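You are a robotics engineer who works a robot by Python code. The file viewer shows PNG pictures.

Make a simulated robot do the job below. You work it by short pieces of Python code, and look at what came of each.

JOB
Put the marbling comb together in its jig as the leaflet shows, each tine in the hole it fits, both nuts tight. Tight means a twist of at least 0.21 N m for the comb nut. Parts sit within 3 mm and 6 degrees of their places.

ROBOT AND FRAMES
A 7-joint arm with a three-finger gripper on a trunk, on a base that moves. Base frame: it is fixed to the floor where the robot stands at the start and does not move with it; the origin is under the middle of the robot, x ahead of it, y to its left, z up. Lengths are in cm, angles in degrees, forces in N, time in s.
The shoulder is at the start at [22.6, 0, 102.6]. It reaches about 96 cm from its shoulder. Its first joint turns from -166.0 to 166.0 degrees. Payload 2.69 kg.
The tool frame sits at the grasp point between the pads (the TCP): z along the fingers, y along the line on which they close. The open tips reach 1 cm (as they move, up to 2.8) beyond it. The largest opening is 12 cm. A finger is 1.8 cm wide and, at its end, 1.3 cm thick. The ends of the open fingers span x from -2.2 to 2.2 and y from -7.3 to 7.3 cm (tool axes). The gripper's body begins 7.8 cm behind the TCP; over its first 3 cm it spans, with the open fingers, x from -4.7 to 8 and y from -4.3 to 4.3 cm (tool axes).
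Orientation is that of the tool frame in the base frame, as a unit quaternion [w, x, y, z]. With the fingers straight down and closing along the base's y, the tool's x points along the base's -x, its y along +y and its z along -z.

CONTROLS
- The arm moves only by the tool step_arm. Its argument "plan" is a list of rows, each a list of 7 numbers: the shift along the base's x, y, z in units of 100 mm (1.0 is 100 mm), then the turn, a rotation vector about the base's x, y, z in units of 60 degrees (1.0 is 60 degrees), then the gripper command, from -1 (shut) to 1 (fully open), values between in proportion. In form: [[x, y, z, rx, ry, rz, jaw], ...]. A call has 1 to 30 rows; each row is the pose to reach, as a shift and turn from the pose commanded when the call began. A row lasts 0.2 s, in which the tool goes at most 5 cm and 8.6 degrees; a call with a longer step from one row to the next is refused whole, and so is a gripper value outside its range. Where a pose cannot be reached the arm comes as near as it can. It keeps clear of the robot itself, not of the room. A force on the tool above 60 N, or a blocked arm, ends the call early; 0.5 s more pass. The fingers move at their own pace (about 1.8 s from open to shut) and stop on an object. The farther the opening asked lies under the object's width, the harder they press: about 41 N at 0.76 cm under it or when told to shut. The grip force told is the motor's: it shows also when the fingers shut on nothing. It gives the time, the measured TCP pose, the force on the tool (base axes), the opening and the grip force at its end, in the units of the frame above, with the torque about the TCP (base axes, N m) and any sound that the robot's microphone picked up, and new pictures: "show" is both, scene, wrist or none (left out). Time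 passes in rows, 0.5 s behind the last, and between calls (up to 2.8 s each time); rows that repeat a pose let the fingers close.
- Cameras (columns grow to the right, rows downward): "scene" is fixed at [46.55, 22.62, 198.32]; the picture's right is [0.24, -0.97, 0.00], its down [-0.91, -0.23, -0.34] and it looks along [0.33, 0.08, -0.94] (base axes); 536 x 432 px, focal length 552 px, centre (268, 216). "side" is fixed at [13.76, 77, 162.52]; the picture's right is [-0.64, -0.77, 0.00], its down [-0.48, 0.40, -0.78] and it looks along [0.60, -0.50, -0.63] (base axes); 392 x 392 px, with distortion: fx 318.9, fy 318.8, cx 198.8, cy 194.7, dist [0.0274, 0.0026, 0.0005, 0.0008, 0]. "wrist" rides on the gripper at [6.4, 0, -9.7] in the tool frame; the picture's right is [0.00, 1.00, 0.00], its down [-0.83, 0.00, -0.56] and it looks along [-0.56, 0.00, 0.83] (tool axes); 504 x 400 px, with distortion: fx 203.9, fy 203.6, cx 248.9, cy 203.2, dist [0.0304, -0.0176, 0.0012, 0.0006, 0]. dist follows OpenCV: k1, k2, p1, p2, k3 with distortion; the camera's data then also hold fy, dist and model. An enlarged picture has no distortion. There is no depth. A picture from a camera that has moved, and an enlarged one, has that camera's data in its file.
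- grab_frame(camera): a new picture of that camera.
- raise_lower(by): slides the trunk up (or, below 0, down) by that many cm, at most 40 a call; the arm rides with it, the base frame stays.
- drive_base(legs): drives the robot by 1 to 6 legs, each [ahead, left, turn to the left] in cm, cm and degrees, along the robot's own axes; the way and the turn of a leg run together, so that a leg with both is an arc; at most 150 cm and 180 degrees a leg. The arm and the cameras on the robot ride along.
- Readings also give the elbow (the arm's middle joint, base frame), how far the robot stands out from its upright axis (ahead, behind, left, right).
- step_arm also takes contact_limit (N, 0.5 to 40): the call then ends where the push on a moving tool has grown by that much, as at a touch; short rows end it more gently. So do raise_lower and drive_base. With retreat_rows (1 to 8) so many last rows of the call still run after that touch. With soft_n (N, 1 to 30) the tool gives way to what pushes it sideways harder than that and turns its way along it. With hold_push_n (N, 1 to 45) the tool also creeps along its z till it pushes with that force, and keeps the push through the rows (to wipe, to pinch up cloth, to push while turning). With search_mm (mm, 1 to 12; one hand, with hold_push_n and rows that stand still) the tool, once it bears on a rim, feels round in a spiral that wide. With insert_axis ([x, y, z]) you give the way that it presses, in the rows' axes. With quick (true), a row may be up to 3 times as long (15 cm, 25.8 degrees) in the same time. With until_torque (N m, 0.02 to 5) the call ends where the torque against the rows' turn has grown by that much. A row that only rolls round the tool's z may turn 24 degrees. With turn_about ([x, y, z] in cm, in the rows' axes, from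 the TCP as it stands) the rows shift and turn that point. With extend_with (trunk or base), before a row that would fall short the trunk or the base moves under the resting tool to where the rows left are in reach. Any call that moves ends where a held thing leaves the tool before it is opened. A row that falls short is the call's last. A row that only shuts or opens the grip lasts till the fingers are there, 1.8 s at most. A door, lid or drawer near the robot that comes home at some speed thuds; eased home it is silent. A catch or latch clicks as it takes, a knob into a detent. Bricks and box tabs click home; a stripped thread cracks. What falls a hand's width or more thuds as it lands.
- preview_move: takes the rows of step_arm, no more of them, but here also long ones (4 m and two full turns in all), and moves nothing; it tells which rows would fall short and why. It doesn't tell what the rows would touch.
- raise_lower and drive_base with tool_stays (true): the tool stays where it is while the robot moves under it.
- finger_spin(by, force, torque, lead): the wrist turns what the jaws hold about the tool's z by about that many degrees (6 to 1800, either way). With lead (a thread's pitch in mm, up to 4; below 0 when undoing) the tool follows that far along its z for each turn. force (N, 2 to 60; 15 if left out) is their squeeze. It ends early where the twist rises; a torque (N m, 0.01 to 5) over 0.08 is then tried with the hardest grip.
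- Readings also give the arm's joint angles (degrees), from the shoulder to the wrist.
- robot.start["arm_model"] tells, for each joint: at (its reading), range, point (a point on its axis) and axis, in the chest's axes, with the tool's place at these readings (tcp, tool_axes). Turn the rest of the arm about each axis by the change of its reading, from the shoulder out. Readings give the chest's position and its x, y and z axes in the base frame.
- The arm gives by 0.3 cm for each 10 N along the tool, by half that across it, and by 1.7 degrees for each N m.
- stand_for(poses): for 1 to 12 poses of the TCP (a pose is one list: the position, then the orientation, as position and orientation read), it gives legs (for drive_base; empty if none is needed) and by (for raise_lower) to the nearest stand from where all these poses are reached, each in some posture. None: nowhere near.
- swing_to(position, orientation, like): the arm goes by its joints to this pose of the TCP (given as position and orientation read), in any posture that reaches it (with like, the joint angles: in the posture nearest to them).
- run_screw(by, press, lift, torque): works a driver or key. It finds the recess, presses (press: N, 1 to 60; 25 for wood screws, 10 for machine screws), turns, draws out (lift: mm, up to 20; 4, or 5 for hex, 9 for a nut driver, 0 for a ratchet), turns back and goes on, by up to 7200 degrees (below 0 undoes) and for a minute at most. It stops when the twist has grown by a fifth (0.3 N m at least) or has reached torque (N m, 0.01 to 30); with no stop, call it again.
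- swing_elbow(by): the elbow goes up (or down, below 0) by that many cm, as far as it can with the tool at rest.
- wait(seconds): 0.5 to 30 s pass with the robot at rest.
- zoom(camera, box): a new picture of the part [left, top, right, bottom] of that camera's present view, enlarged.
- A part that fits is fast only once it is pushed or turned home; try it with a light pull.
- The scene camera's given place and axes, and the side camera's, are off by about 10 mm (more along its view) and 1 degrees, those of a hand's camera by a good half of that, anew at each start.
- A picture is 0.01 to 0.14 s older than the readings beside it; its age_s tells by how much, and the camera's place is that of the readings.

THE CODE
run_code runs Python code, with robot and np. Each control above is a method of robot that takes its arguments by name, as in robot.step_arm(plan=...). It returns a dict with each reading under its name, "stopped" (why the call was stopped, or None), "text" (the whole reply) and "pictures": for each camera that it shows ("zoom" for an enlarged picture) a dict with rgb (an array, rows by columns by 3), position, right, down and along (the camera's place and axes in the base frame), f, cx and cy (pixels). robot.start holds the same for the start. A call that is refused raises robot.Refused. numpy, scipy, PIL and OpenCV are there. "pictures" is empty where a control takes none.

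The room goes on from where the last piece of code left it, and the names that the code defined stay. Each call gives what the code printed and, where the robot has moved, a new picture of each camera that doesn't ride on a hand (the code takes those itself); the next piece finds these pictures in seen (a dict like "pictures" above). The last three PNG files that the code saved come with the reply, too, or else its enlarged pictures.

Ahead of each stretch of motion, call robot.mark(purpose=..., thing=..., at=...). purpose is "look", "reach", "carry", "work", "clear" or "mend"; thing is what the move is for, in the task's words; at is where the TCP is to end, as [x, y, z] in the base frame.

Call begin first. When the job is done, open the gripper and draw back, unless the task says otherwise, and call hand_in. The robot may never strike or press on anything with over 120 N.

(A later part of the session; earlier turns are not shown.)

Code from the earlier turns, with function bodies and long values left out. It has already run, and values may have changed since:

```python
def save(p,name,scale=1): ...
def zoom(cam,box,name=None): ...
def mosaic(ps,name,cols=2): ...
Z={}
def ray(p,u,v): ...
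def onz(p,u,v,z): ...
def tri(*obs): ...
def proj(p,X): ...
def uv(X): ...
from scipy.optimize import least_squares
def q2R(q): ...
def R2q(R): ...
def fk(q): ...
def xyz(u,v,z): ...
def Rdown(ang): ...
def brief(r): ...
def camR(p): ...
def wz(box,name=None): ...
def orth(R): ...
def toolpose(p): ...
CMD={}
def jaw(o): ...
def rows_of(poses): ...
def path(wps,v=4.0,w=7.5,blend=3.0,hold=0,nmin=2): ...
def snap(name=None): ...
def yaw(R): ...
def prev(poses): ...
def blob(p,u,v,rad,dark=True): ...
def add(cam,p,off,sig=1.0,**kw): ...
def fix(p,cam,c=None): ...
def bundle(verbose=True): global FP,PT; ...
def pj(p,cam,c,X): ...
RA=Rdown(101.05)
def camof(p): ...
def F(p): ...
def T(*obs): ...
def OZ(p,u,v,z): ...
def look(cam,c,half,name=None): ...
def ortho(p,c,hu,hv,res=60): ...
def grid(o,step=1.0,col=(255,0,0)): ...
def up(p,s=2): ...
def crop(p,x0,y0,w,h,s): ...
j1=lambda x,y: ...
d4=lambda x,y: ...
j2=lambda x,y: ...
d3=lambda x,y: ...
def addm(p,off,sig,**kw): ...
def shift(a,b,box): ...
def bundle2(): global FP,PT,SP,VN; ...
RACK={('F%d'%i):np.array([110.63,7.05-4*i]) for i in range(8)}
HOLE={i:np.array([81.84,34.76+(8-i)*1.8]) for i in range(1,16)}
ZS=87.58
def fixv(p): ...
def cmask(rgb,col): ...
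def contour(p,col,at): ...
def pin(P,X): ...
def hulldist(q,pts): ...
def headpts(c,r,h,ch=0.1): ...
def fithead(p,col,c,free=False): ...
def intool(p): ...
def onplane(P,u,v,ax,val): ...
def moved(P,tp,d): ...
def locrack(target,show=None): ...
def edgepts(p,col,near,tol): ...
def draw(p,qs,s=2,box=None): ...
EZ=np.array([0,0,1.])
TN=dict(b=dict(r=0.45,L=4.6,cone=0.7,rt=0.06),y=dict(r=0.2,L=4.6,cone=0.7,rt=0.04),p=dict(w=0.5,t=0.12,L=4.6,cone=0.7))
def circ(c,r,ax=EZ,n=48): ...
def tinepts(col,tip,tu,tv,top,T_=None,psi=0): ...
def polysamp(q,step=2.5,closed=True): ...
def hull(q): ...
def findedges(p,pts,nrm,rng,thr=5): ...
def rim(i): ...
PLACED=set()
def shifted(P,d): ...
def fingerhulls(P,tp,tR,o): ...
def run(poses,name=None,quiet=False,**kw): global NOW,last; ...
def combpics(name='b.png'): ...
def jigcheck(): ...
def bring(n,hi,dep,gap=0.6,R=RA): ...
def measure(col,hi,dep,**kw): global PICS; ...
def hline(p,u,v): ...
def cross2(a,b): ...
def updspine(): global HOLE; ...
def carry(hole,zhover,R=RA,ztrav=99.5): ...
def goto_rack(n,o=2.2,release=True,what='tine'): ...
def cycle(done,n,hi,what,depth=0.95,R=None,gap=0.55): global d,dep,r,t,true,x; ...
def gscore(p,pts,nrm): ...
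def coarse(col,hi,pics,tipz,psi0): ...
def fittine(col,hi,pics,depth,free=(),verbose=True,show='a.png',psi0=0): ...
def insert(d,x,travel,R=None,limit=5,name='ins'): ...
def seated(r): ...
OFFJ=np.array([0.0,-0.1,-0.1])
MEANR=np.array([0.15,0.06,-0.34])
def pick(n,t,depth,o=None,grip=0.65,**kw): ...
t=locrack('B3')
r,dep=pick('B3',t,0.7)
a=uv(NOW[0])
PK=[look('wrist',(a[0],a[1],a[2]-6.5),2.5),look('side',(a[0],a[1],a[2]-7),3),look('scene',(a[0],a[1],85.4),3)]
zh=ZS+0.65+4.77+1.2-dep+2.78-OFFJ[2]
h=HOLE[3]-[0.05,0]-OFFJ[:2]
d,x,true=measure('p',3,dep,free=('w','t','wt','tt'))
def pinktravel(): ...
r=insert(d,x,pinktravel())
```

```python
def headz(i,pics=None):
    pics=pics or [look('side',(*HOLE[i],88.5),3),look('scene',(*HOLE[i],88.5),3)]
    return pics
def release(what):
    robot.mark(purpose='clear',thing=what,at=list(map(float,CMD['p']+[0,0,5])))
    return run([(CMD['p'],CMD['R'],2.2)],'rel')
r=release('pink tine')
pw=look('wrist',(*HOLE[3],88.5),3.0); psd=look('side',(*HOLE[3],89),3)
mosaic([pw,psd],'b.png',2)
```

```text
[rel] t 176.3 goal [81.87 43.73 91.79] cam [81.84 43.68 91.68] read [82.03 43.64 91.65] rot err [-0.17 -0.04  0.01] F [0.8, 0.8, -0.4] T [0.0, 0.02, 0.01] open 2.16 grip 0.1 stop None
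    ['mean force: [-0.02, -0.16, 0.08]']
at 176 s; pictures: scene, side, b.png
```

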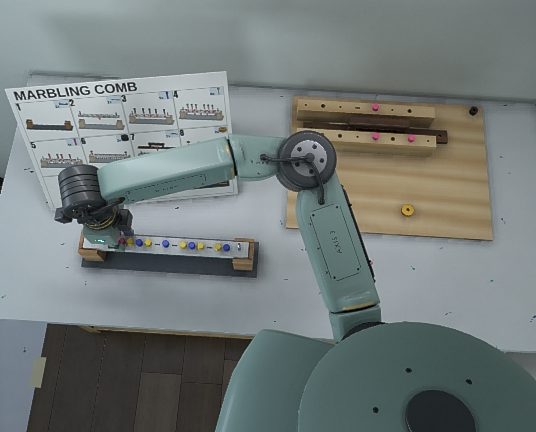

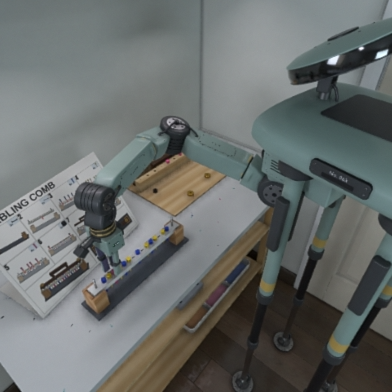

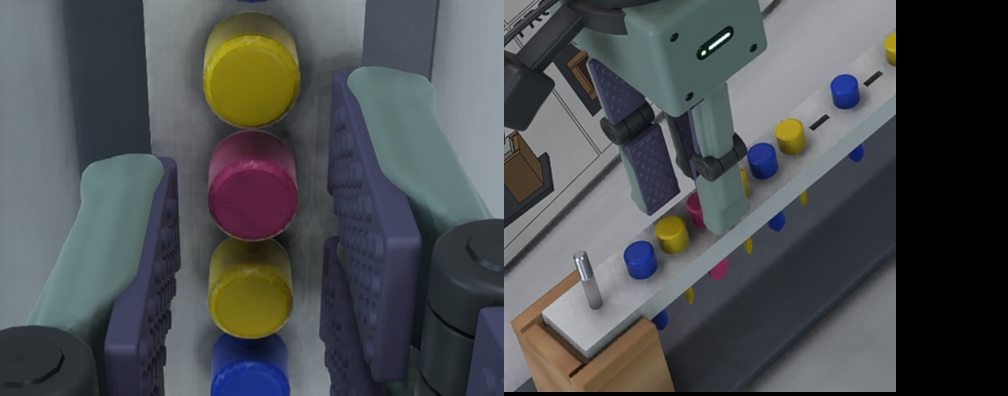

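```python
def cycle(done,n,hi,what,depth=0.95,R=None,gap=0.55,rel=True):
    global t,r,dep,d,x,true
    beside=n in ('F3','F4','F5','F6')
    goto_rack(n,o=1.9 if beside else 2.2,what=what,release=rel); PLACED.add(done)
    t=locrack(n); jigcheck(); combpics('c.png'); updspine()
    assert np.abs(t[:2]-RACK[n]).max()<0.5
    r,dep=pick(n,t,depth,**(dict(contact_limit=8) if beside else {}))
    assert not r['stopped'] and 1.05<r['opening']<1.35
    d,x,true=bring(n,hi,dep,gap=gap,R=RA if R is None else R)
cycle(3,'B4',7,'pink tine',depth=0.7,gap=0.65,rel=False)
```

```text
[hov] t 180.7 goal [118.    -8.97  91.38] cam [117.96  -8.97  91.29] read [118.1   -9.04  91.19] rot err [-0.08  0.08  0.04] F [0.1, 0.3, -0.4] T [0.01, 0.0, 0.0] open 2.16 grip 0.0 stop None
locrack ['B4', 'F4'] d [ 0.19  0.02 -0.34 -0.   -0.    0.  ] true [118.16  -8.95  90.94] cmd [118.    -8.97  91.38] res 0.7796687682678584
jig shift px (30 px/cm) [-0.11 -0.68] [-0.01 -0.08]
spine ends [81.86 47.35] [81.89 22.15] n 3
[grip] t 182.4 goal [117.97  -9.01  89.08] cam [118.03  -9.05  89.  ] read [118.09  -9.02  89.01] rot err [-0.2   0.05  0.05] F [0.9, 0.1, 0.7] T [0.03, -0.04, 0.02] open 1.22 grip 22.7 stop None
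    ['mean force: [-0.29, -0.11, -0.1]']
grip true-head [ 0.05 -0.02] depth 0.7
[over] t 186.6 goal [81.8  36.65 96.41] cam [81.75 36.39 96.37] read [82.01 36.32 96.37] rot err [-0.28  0.03 -0.02] F [-1.1, 0.2, 0.0] T [-0.01, 0.01, 0.0] open 1.22 grip 22.0 stop None
tip-hole [-0.07 -0.1   0.61] tilt [ 0.41 -0.94] psi -0.9 cam err [ 0.03  0.   -0.06 -0.01 -0.   -0.01  0.    0.    0.  ] true-cmd [-0.02 -0.26 -0.1 ] tip in tool [0.1  0.04 8.12] free {} n [94, 35, 16] res 0.18
at 187 s; pictures: scene, side, c.png, b.png, a.png
```

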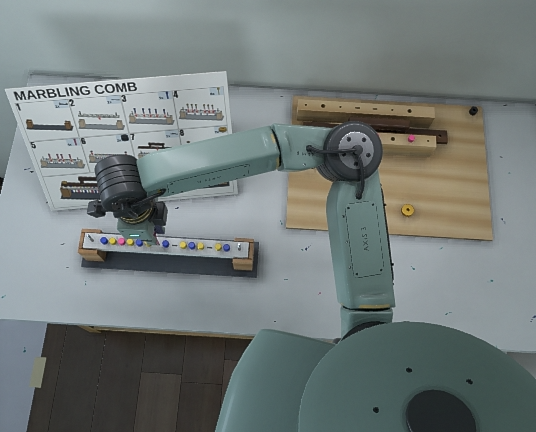

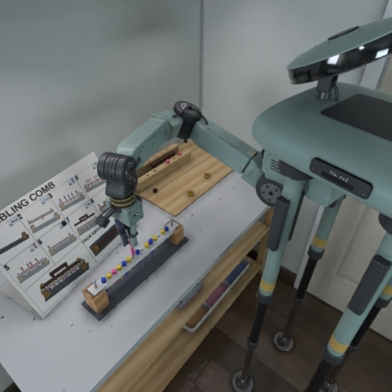

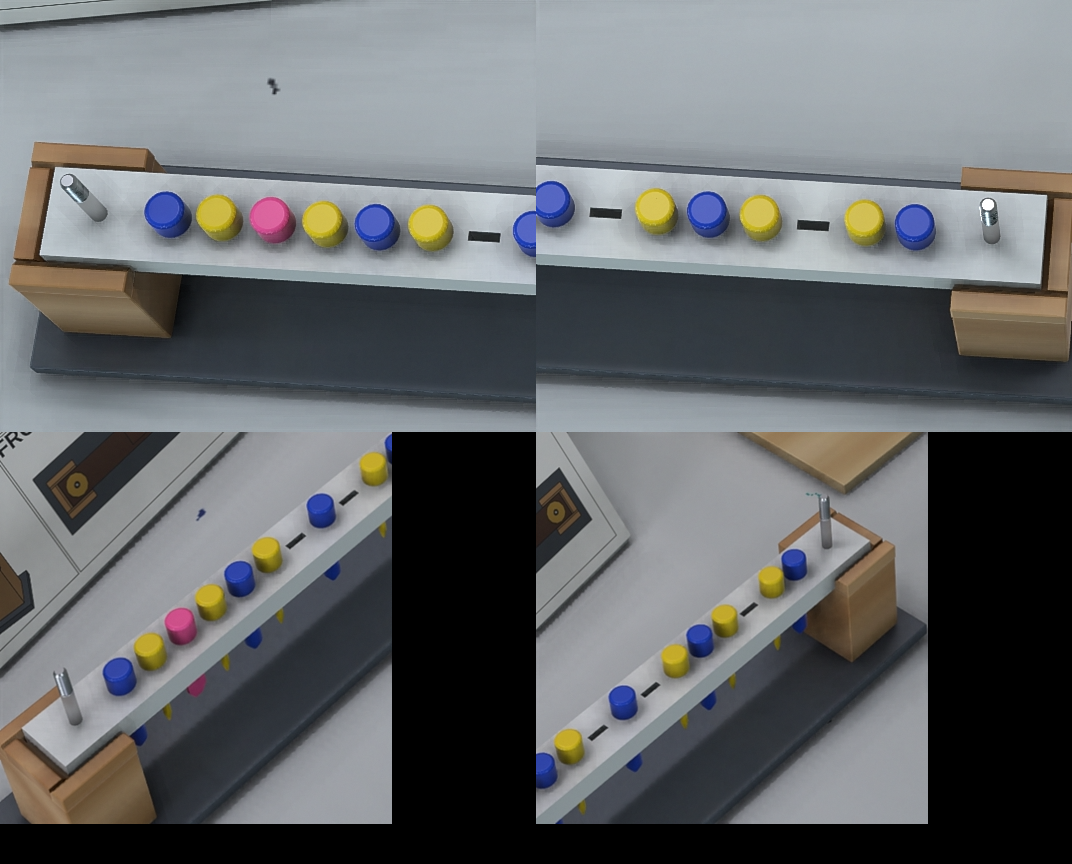

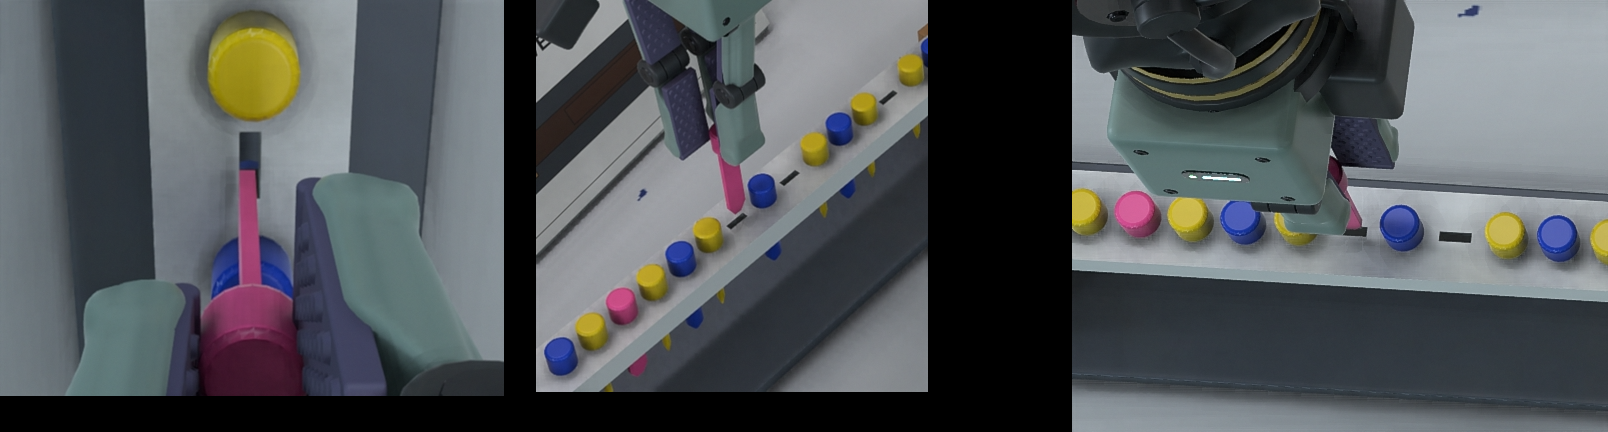

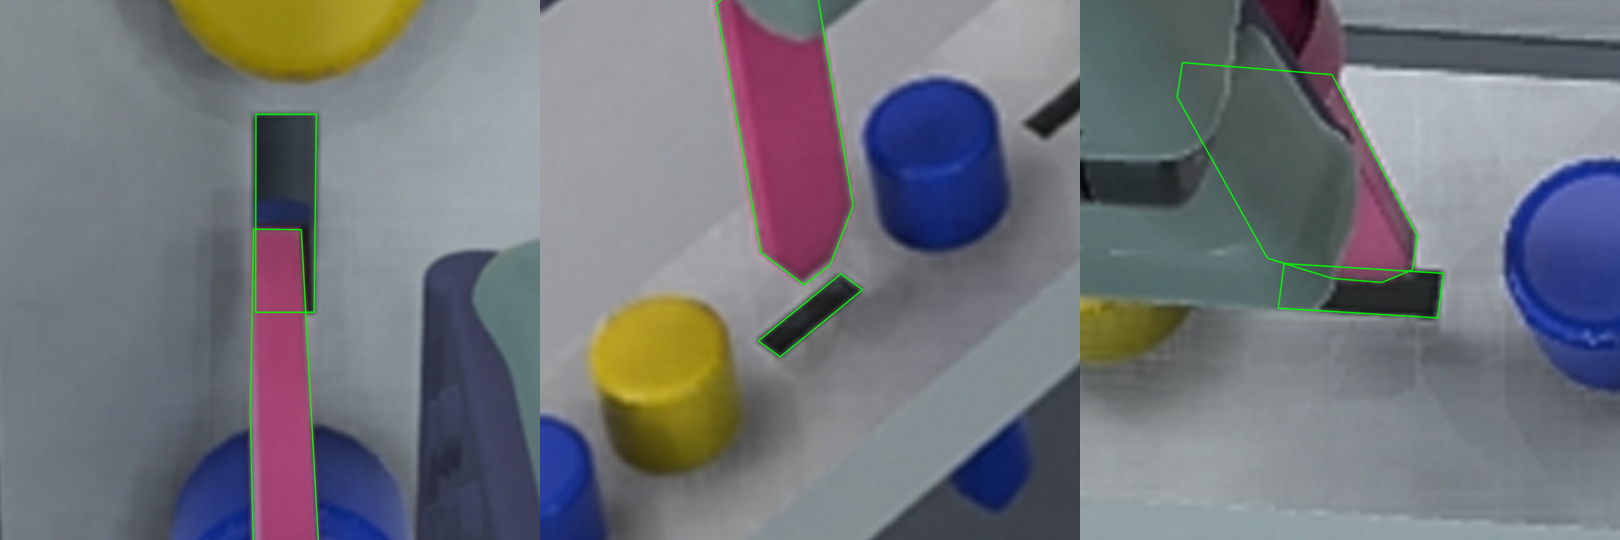

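```python
def pinkin():
    r=insert(d,x,pinktravel()); head=uv(NOW[0])[2]-(true[2]-x[2])+4.77-ZS; print('head above',head); assert head<1.1
pinkin()
cycle(7,'F4',9,'pink tine',depth=0.7,gap=0.65)
```

```text
[ins] t 189.0 goal [81.86 36.72 91.8 ] cam [81.87 36.59 91.74] read [82.05 36.61 91.65] rot err [-0.2  -0.01  0.1 ] F [-0.4, -0.2, -0.5] T [-0.01, -0.02, 0.0] open 1.22 grip 22.6 stop None
head above 0.8115545503231658
[hov] t 193.4 goal [110.5   -8.97  91.38] cam [110.53  -9.03  91.22] read [110.66  -9.08  91.29] rot err [-0.1   0.11 -0.01] F [-0.3, 0.4, -0.3] T [0.02, 0.0, -0.01] open 1.89 grip 0.2 stop None
locrack ['F4', 'F6'] d [ 0.14  0.14 -0.28 -0.   -0.01  0.01] true [110.67  -8.89  90.94] cmd [110.5   -8.97  91.38] res 0.6815785633545688
jig shift px (30 px/cm) [-0.09 -0.62] [-0.03 -0.1 ]
spine ends [81.85 47.41] [81.89 22.21] n 2
[grip] t 195.6 goal [110.46  -9.04  89.09] cam [110.51  -8.96  89.07] read [110.66  -9.22  88.96] rot err [-0.16  0.04 -0.06] F [-0.2, 0.4, 0.4] T [0.0, 0.01, 0.02] open 1.27 grip 24.6 stop None
    ['mean force: [-0.06, -0.18, -0.23]']
grip true-head [0.   0.13] depth 0.6
[over] t 199.4 goal [81.81 33.11 96.46] cam [81.77 33.09 96.5 ] read [82.02 32.89 96.46] rot err [-0.24  0.08  0.06] F [0.3, 0.2, -0.9] T [0.01, -0.04, 0.02] open 1.27 grip 24.5 stop None
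tip-hole [-0.09  0.09  0.69] tilt [-0.14  0.18] psi -0.0 cam err [-0.01 -0.04 -0.08 -0.01 -0.   -0.01  0.   -0.   -0.  ] true-cmd [-0.05 -0.06 -0.03] tip in tool [0.09 0.05 8.16] free {} n [87, 36, 0] res 0.18
at 199 s; pictures: scene, side, c.png, b.png, a.png
```

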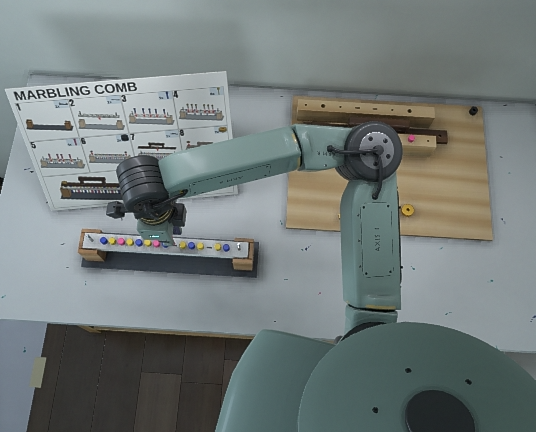

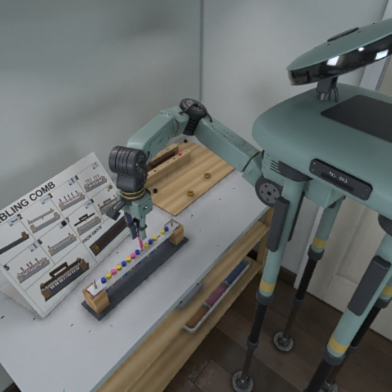

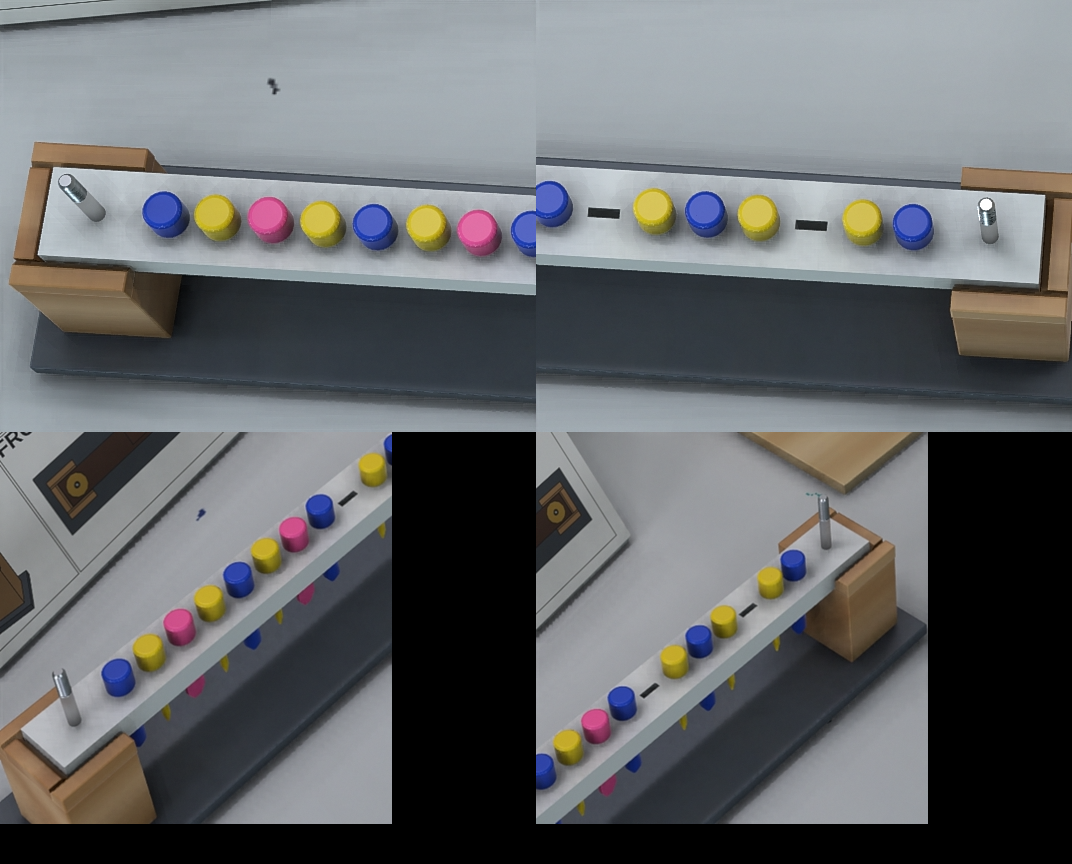

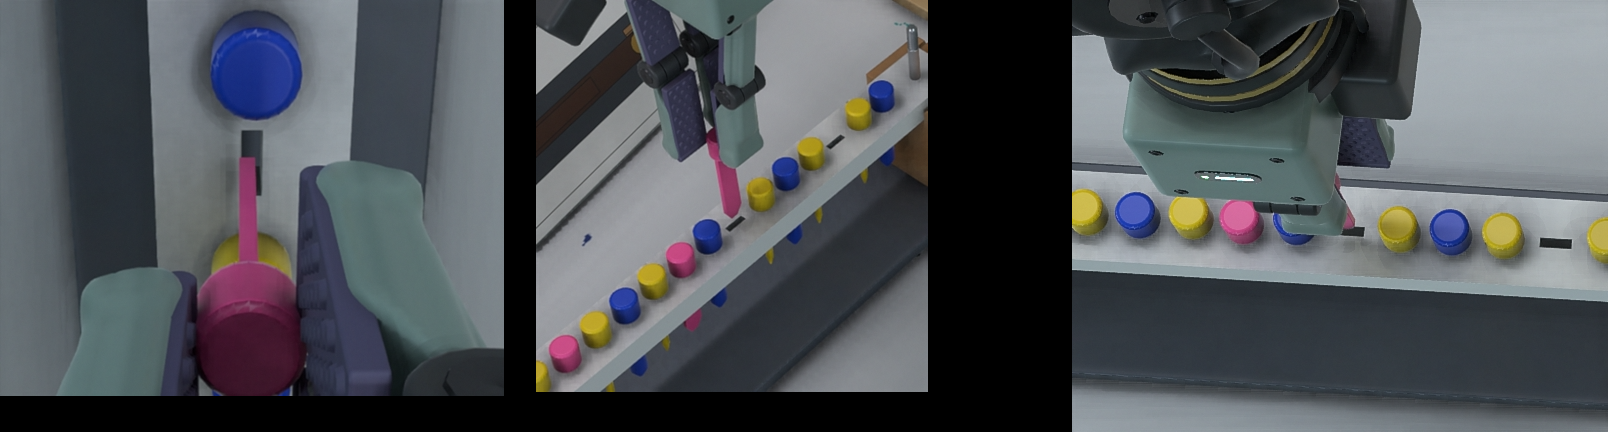

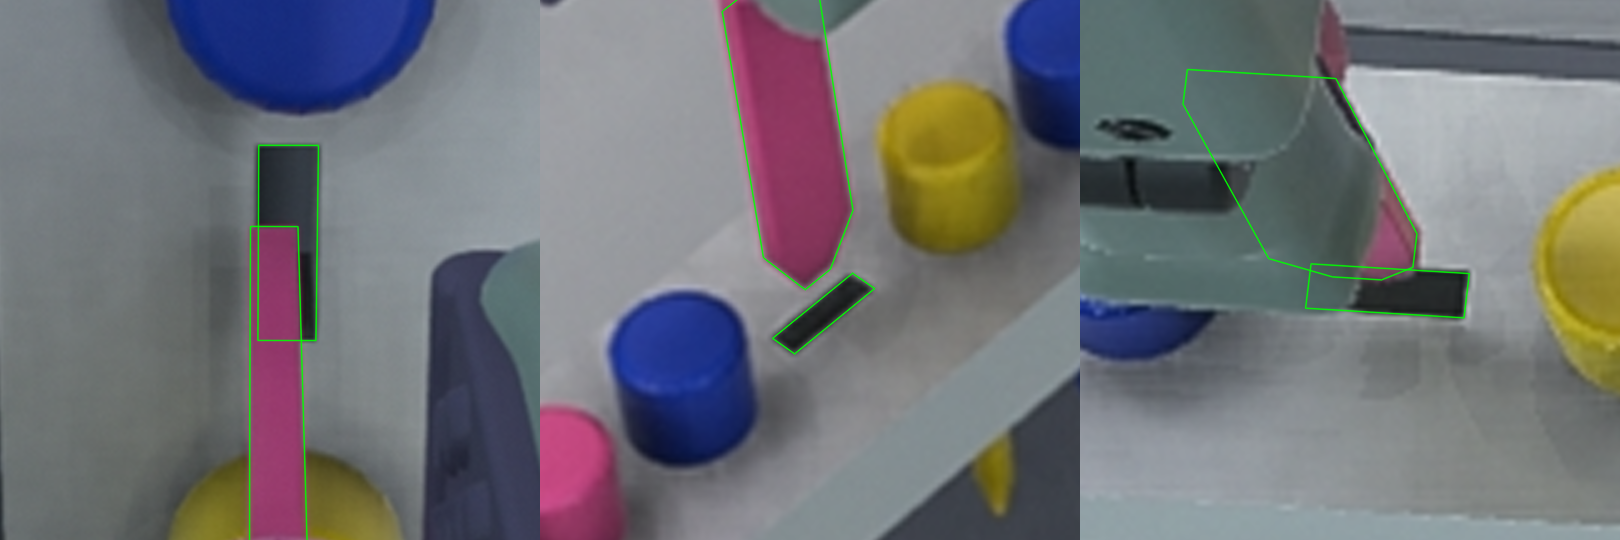

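```python
pinkin()
cycle(9,'F6',13,'pink tine',depth=0.7,gap=0.65)
```

```text
[ins] t 201.9 goal [81.9  33.03 91.77] cam [81.8  32.93 91.85] read [82.17 32.8  91.86] rot err [-0.24  0.12  0.1 ] F [-0.7, 0.1, 0.6] T [-0.02, 0.01, 0.0] open 1.27 grip 24.4 stop None
head above 0.8883547276303574
[hov] t 206.5 goal [110.5  -16.97  91.38] cam [110.53 -17.09  91.36] read [110.58 -17.14  91.27] rot err [-0.19  0.13  0.04] F [-0.4, 0.7, -0.1] T [0.04, 0.02, 0.0] open 1.88 grip 0.0 stop None
locrack ['F6'] d [ 0.14  0.05 -0.33 -0.   -0.01 -0.  ] true [110.67 -17.04  91.03] cmd [110.5  -16.97  91.38] res 0.9598782893740522
jig shift px (30 px/cm) [-0.14 -0.74] [-0.03 -0.09]
spine not updated
[grip] t 208.6 goal [110.46 -16.96  89.03] cam [110.45 -16.98  89.13] read [110.64 -17.09  89.13] rot err [-0.23  0.08  0.06] F [0.8, 1.4, 0.1] T [-0.01, -0.01, -0.01] open 1.2 grip 22.1 stop None
    ['mean force: [-0.08, -0.27, 0.31]']
grip true-head [-0.05  0.06] depth 0.56
[over] t 212.3 goal [81.82 25.91 96.48] cam [81.58 25.9  96.49] read [81.85 25.74 96.37] rot err [-0.17  0.1   0.04] F [0.4, -0.3, -0.6] T [0.03, -0.02, 0.02] open 1.2 grip 22.0 stop None
tip-hole [-0.16  0.07  0.57] tilt [-0.18  0.06] psi -0.6 cam err [ 0.07  0.01 -0.12  0.    0.04 -0.01 -0.01  0.05 -0.  ] true-cmd [-0.17 -0.   -0.11] tip in tool [-0.01  0.1   8.21] free {} n [88, 35, 0] res 0.27
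at 212 s; pictures: scene, side, c.png, b.png, a.png
```

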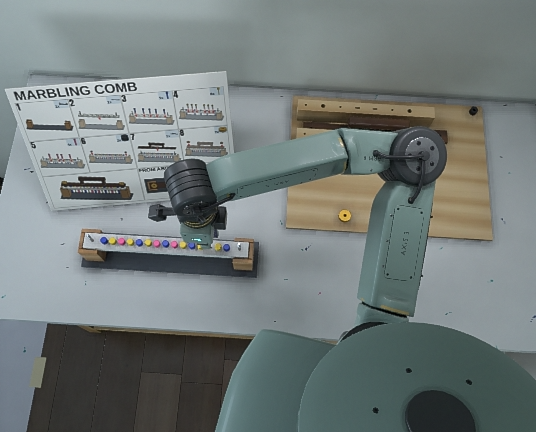

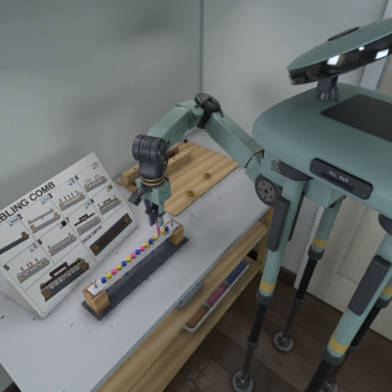

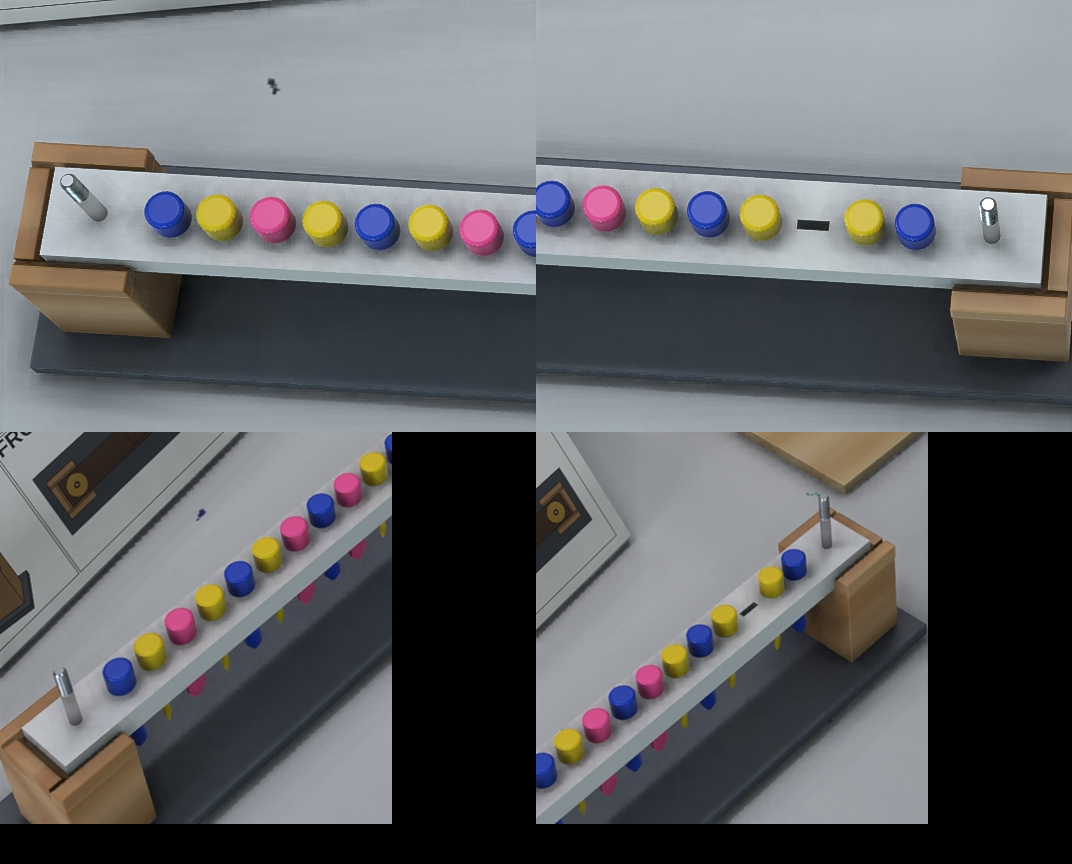

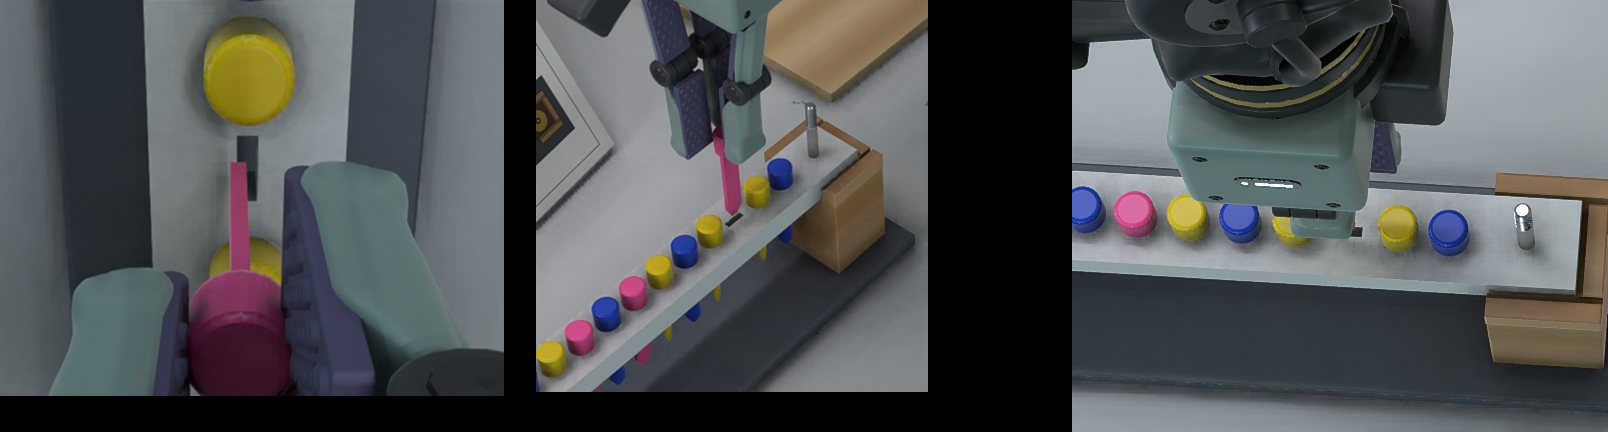

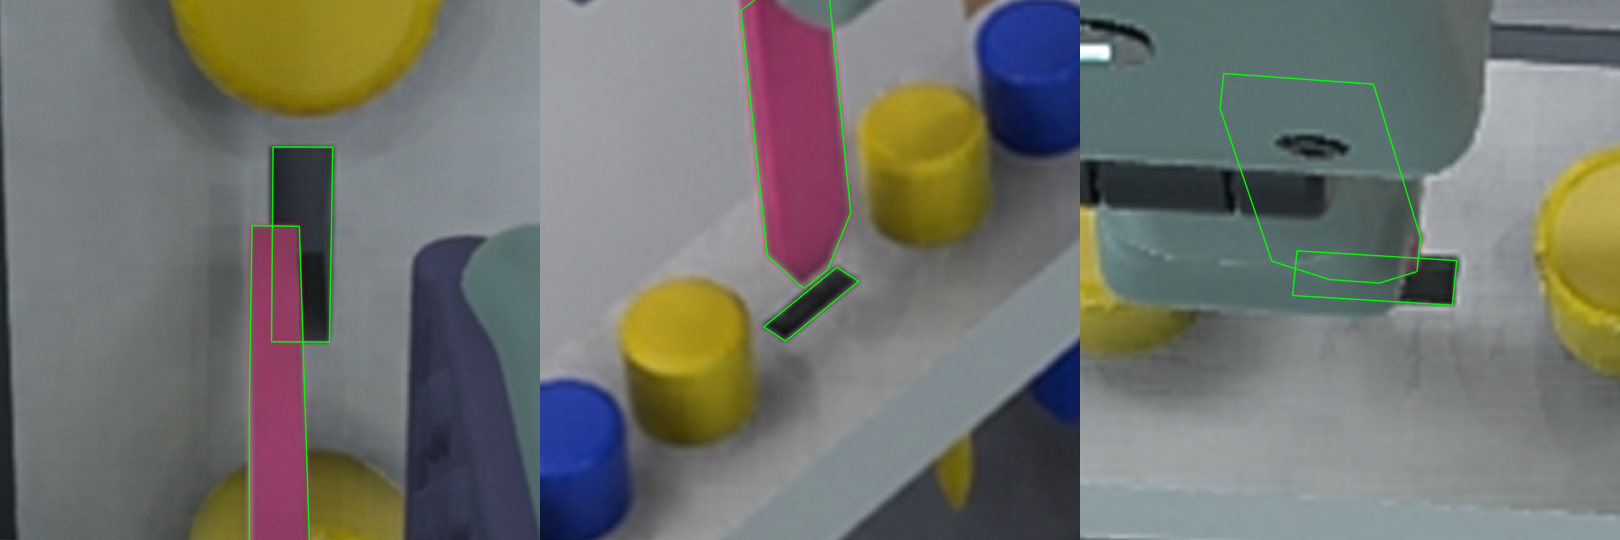

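```python
pinkin()
r=release('pink tine'); PLACED.add(13)
SP1=np.array([105.13,4.73,81.85]); ZT=80.66
robot.mark(purpose='reach',thing='spacer',at=list(map(float,xyz(SP1[0],SP1[1],83.9))))
a=uv(CMD['p']); h=SP1[:2]-[0.04,0]-MEANR[:2]
r=run(path([(xyz(a[0],a[1],96.5),RA,2.2),(xyz(88.5,17,96.5),RA,2.9),(xyz(*h,92),RA,2.9),(xyz(*h,86.6),RA,2.9)],v=4.2,blend=2.2),'hov')
combpics('c.png'); jigcheck()
PS=[look('wrist',SP1,2.5),look('side',SP1,3),look('scene',SP1,3)]; mosaic(PS,'b.png',3)
```

```text
[ins] t 213.7 goal [81.93 25.89 91.81] cam [81.98 25.67 95.68] read [82.17 25.77 95.76] rot err [-0.23  0.13  0.04] F [0.6, -0.8, 0.8] T [-0.04, -0.05, 0.02] open 1.2 grip 21.9 stop stopped in row 5: the force on the tool changed by as much a
head above 4.660611201408514
Traceback (most recent call last):
  File "code57", line 2, in <module>
    pinkin()
    ~~~~~~^^
  File "code55", line 3, in pinkin
    r=insert(d,x,pinktravel()); head=uv(NOW[0])[2]-(true[2]-x[2])+4.77-ZS; print('head above',head); assert head<1.1
                                                                                                            ^^^^^^^^
AssertionError
at 214 s; pictures: scene, side
```

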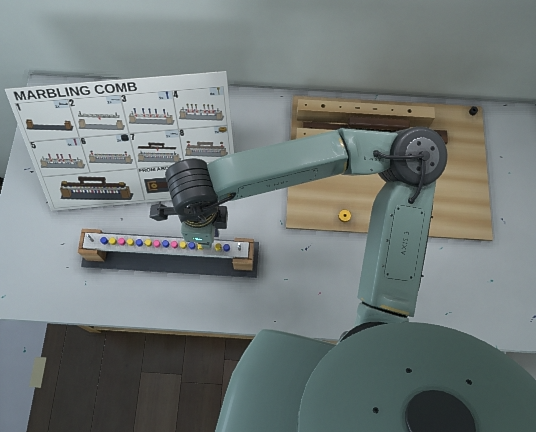

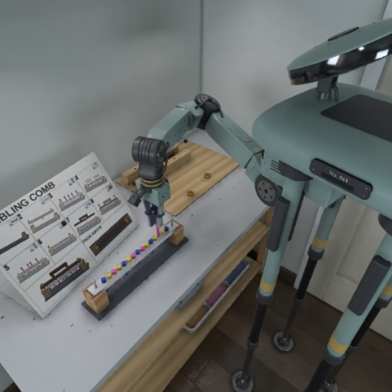

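```python
print(uv(CMD['p']))
d,x,true=measure('p',13,0.54)
```

```text
[81.97 25.85 95.68]
tip-hole [ 0.17 -0.12 -0.02] tilt [0.07 0.18] psi -1.0 cam err [ 0.02  0.18  0.05 -0.01 -0.05  0.01 -0.    0.05  0.  ] true-cmd [ 0.03 -0.    0.06] tip in tool [-0.13  0.09  8.17] free {} n [88, 35, 0] res 0.23
at 214 s; pictures: b.png, a.png
```

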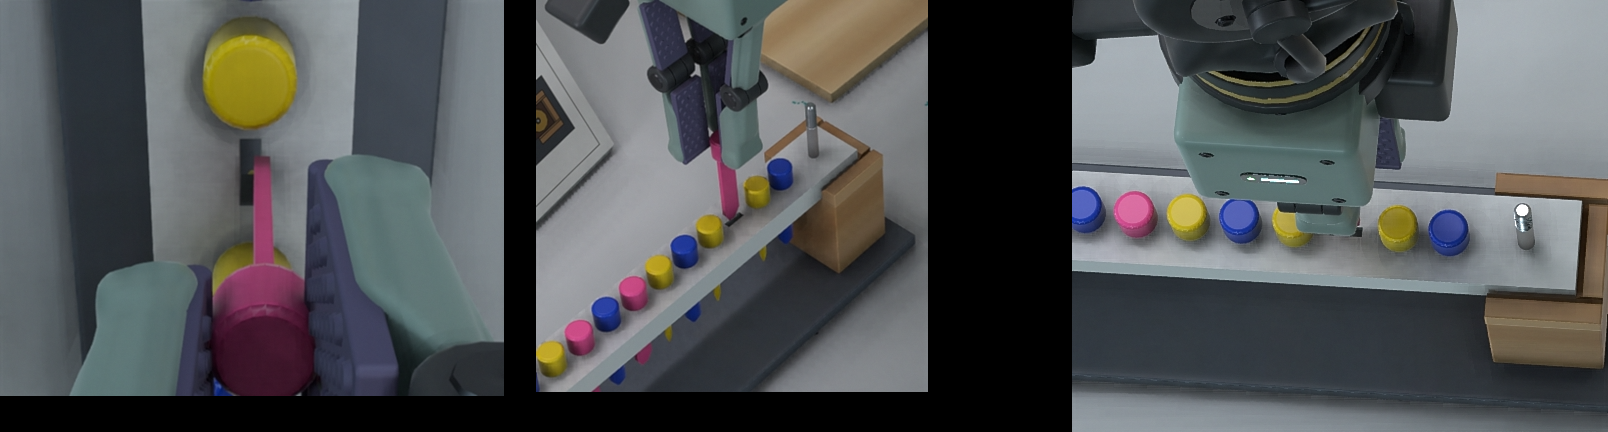

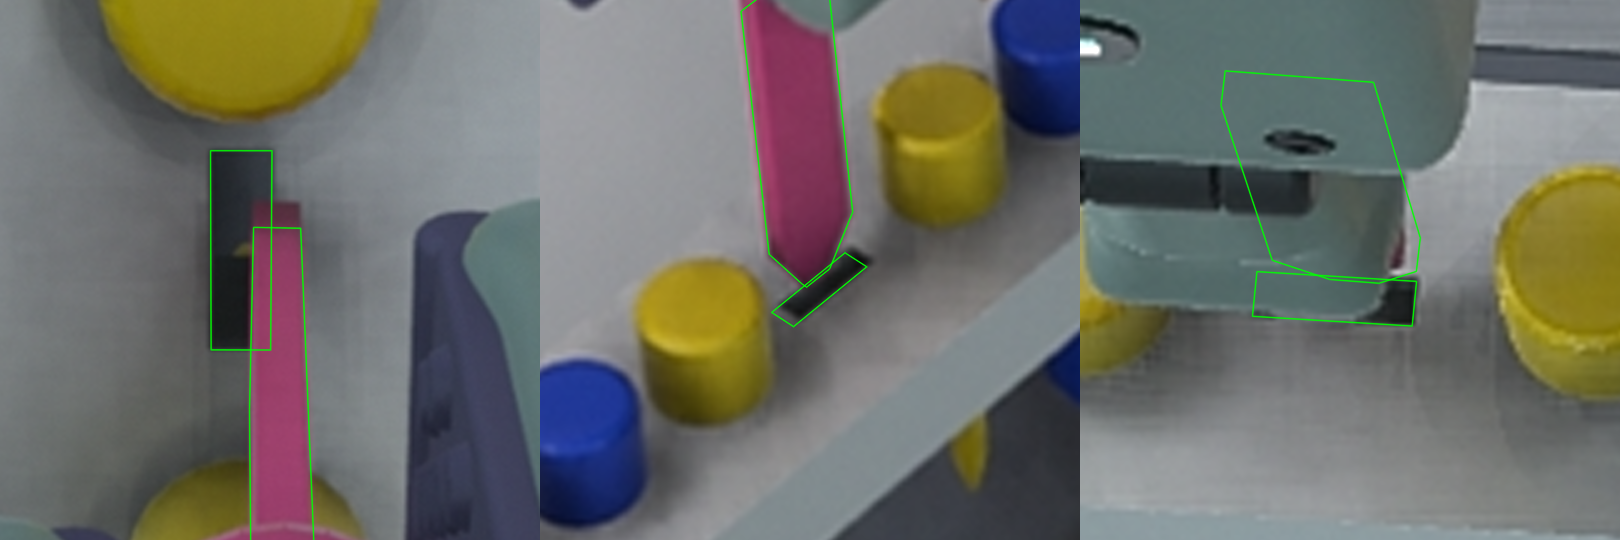

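```python
robot.mark(purpose='mend',thing='pink tine',at=list(map(float,xyz(*HOLE[13],91.7))))
a=uv(CMD['p']); tot=8.2-2.78-1.34
ps=[(xyz(a[0]-0.08,a[1],a[2]+0.2),RA,0.65),(xyz(a[0]-0.17,a[1],a[2]+0.15),RA,0.65)]+[(xyz(a[0]-0.17,a[1]+0.02,a[2]-z),RA,0.65) for z in (0.1,0.5,1.0,1.5,2.0,2.5,3.0,3.5,tot-0.03)]
r=run(ps,'ins',contact_limit=5)
mosaic([look('wrist',(*HOLE[13],88.5),2.5),look('side',(*HOLE[13],89),3)],'b.png',2)
```

```text
[ins] t 216.3 goal [81.8  25.87 91.63] cam [81.8  25.81 91.69] read [81.93 25.69 91.7 ] rot err [-0.07  0.17  0.17] F [-0.1, 0.3, 0.4] T [-0.01, 0.01, -0.03] open 1.2 grip 22.4 stop None
at 216 s; pictures: scene, side, b.png
```

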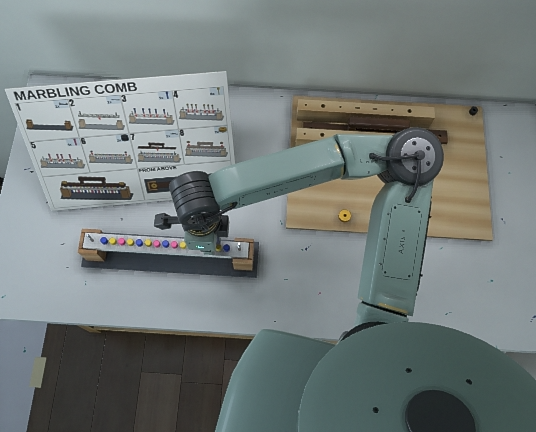

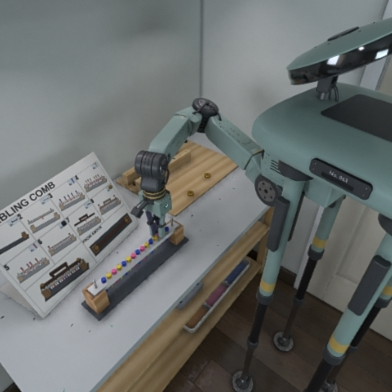

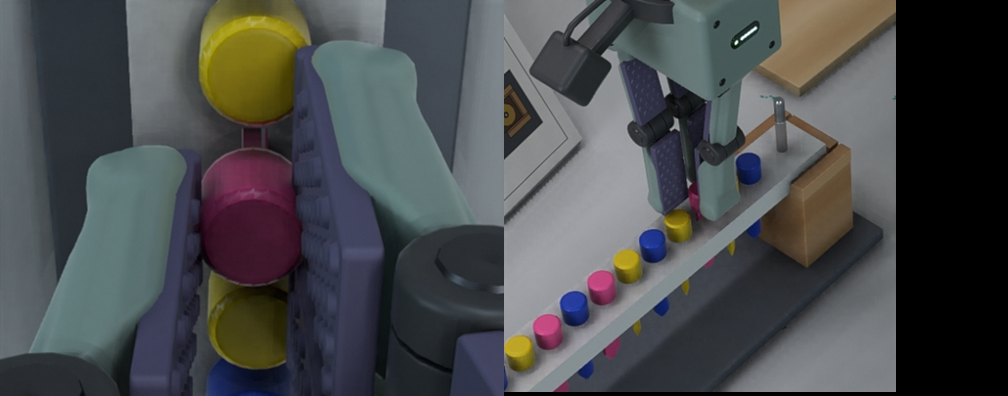

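```python
r=release('pink tine'); PLACED.add(13)
SP1=np.array([105.13,4.73,81.85]); ZT=80.66
robot.mark(purpose='reach',thing='spacer',at=list(map(float,xyz(SP1[0],SP1[1],83.9))))
a=uv(CMD['p']); h=SP1[:2]-[0.04,0]-MEANR[:2]
r=run(path([(xyz(a[0],a[1],96.5),RA,2.2),(xyz(88.5,17,96.5),RA,2.9),(xyz(*h,92),RA,2.9),(xyz(*h,86.6),RA,2.9)],v=4.2,blend=2.2),'hov')
combpics('c.png'); jigcheck()
PS=[look('wrist',SP1,2.5),look('side',SP1,3),look('scene',SP1,3)]; mosaic(PS,'b.png',3)
```

```text
[rel] t 216.8 goal [81.8  25.87 91.63] cam [81.8  25.81 91.7 ] read [81.94 25.69 91.7 ] rot err [-0.09  0.16  0.17] F [1.2, 1.0, 0.5] T [0.01, -0.02, -0.02] open 2.19 grip 0.0 stop None
    ['mean force: [0.17, 0.05, 0.43]']
[hov] t 219.6 goal [104.94   4.67  86.6 ] cam [105.12   4.25  86.79] read [105.18   4.3   86.85] rot err [-0.22  0.17  0.  ] F [0.0, 0.3, 0.2] T [-0.01, 0.0, -0.01] open 2.89 grip 0.1 stop None
jig shift px (30 px/cm) [-0.1  -0.67] [-0.02 -0.03]
at 220 s; pictures: scene, side, c.png, b.png
```

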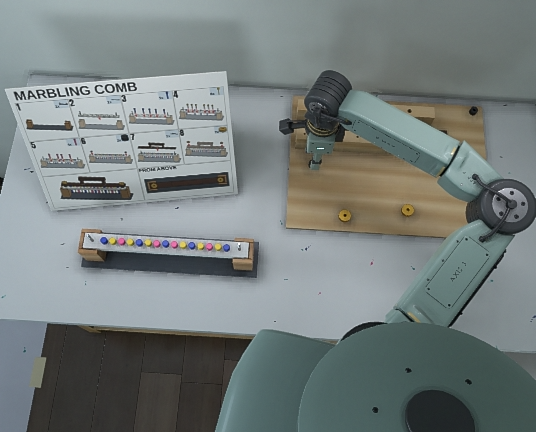

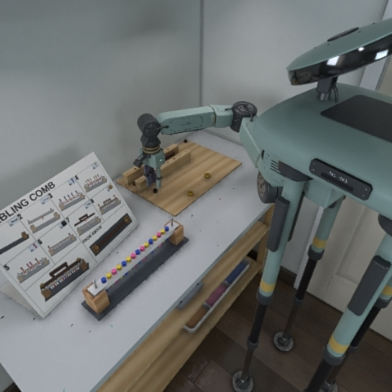

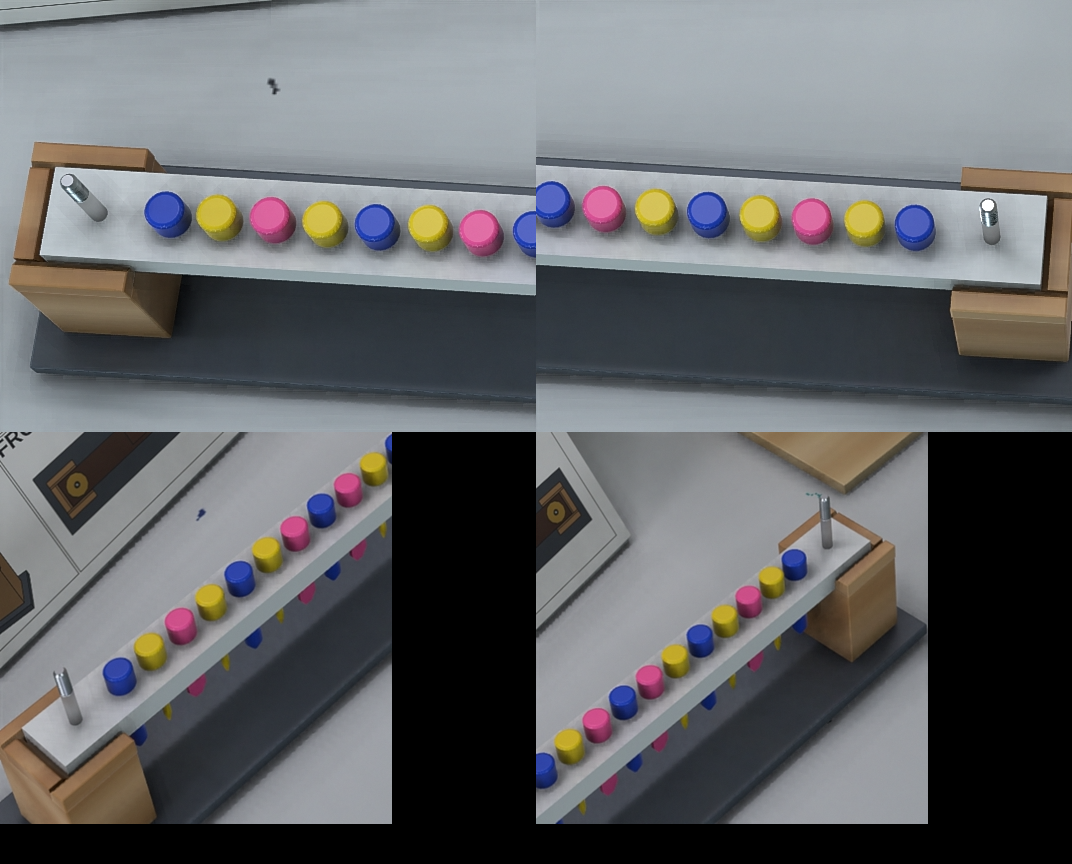

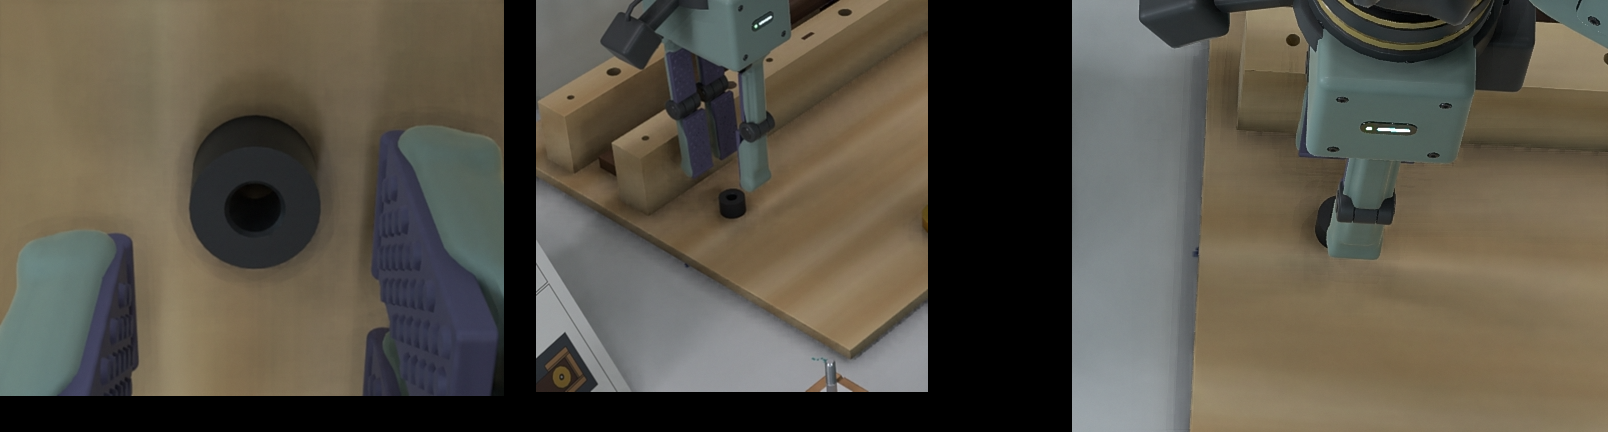

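```python
def edgefit(views,x0,prior,rngs=(10,6,4,2.5,2),show=None,box=90):
    """views: list of (pic, fn(x)-> list of (2D convex point set, visibility fn or None))"""
    x=np.array(x0,float)
    for rng in rngs:
        E=[]
        for k,(p,fn,sc) in enumerate(views):
            for j,(q,vis) in enumerate(fn(x)):
                a,n=polysamp(hull(q),2.0); m=np.ones(len(a),bool) if vis is None else vis(a)
                if m.sum()>3:
                    e=findedges(p,a[m],n[m],max(2,rng*sc),thr=2.5)
                    if len(e): E.append((k,j,e))
        def res(x):
            Q=[v[1](x) for v in views]; return np.concatenate([hulldist(Q[k][j][0],e) for k,j,e in E]+[2*np.ravel(prior(x))])
        s=least_squares(res,x,loss='soft_l1',f_scale=0.7,x_scale=0.1,max_nfev=15); x=s.x
    if show:
        ims=[]
        for p,fn,sc in views:
            Q=[q for q,_ in fn(x)]; cq=Q[0].mean(0); hw=int(box*(1.3 if sc==1 else 0.6)); s_=2 if sc==1 else 4
            x0_,y0_=int(np.clip(cq[0]-hw,0,p['rgb'].shape[1]-2*hw)),int(np.clip(cq[1]-hw,0,p['rgb'].shape[0]-2*hw))
            ims.append(draw(p,Q,s_,(x0_,y0_,x0_+2*hw,y0_+2*hw)))
        mosaic(ims,show,3)
    return x,np.abs(s.fun).mean()
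def ringq(P,c,R,ri,h,occ=(),ax=EZ):
    vis=(lambda a: np.all([hulldist(o,a)>2.5 for o in occ],0)) if len(occ) else None
    return [(pin(P,np.vstack([circ(c,R,ax),circ(c-ax*h,R,ax)])),vis),(pin(P,circ(c,ri,ax)),vis),(pin(P,circ(c,R,ax)),vis)]
Pw,Psd,Psc=F(PS[0]),F(PS[1]),F(Z['s6'])
xs,e=edgefit([(PS[0],lambda x:ringq(shifted(Pw,x[6:9]),xyz(*x[:3]),*x[3:6]),1),(PS[1],lambda x:ringq(Psd,xyz(*x[:3]),*x[3:6]),.5),(Z['s6'],lambda x:ringq(Psc,xyz(*x[:3]),*x[3:6]),.5)],[*SP1,0.9,0.4,1.22,0.1,0.1,-0.25],lambda x:(x[6:9]-[.12,.1,-.25])/.15,show='a.png')
print(xs,e,'true',uv(NOW[0])+xs[6:9],'cmd',uv(CMD['p']))
```

```text
[105.1    4.72  81.87   0.9    0.42   1.21  -0.05   0.12  -0.08] 0.22423584091677476 true [105.07   4.38  86.71] cmd [104.94   4.67  86.6 ]
at 220 s; pictures: a.png
```

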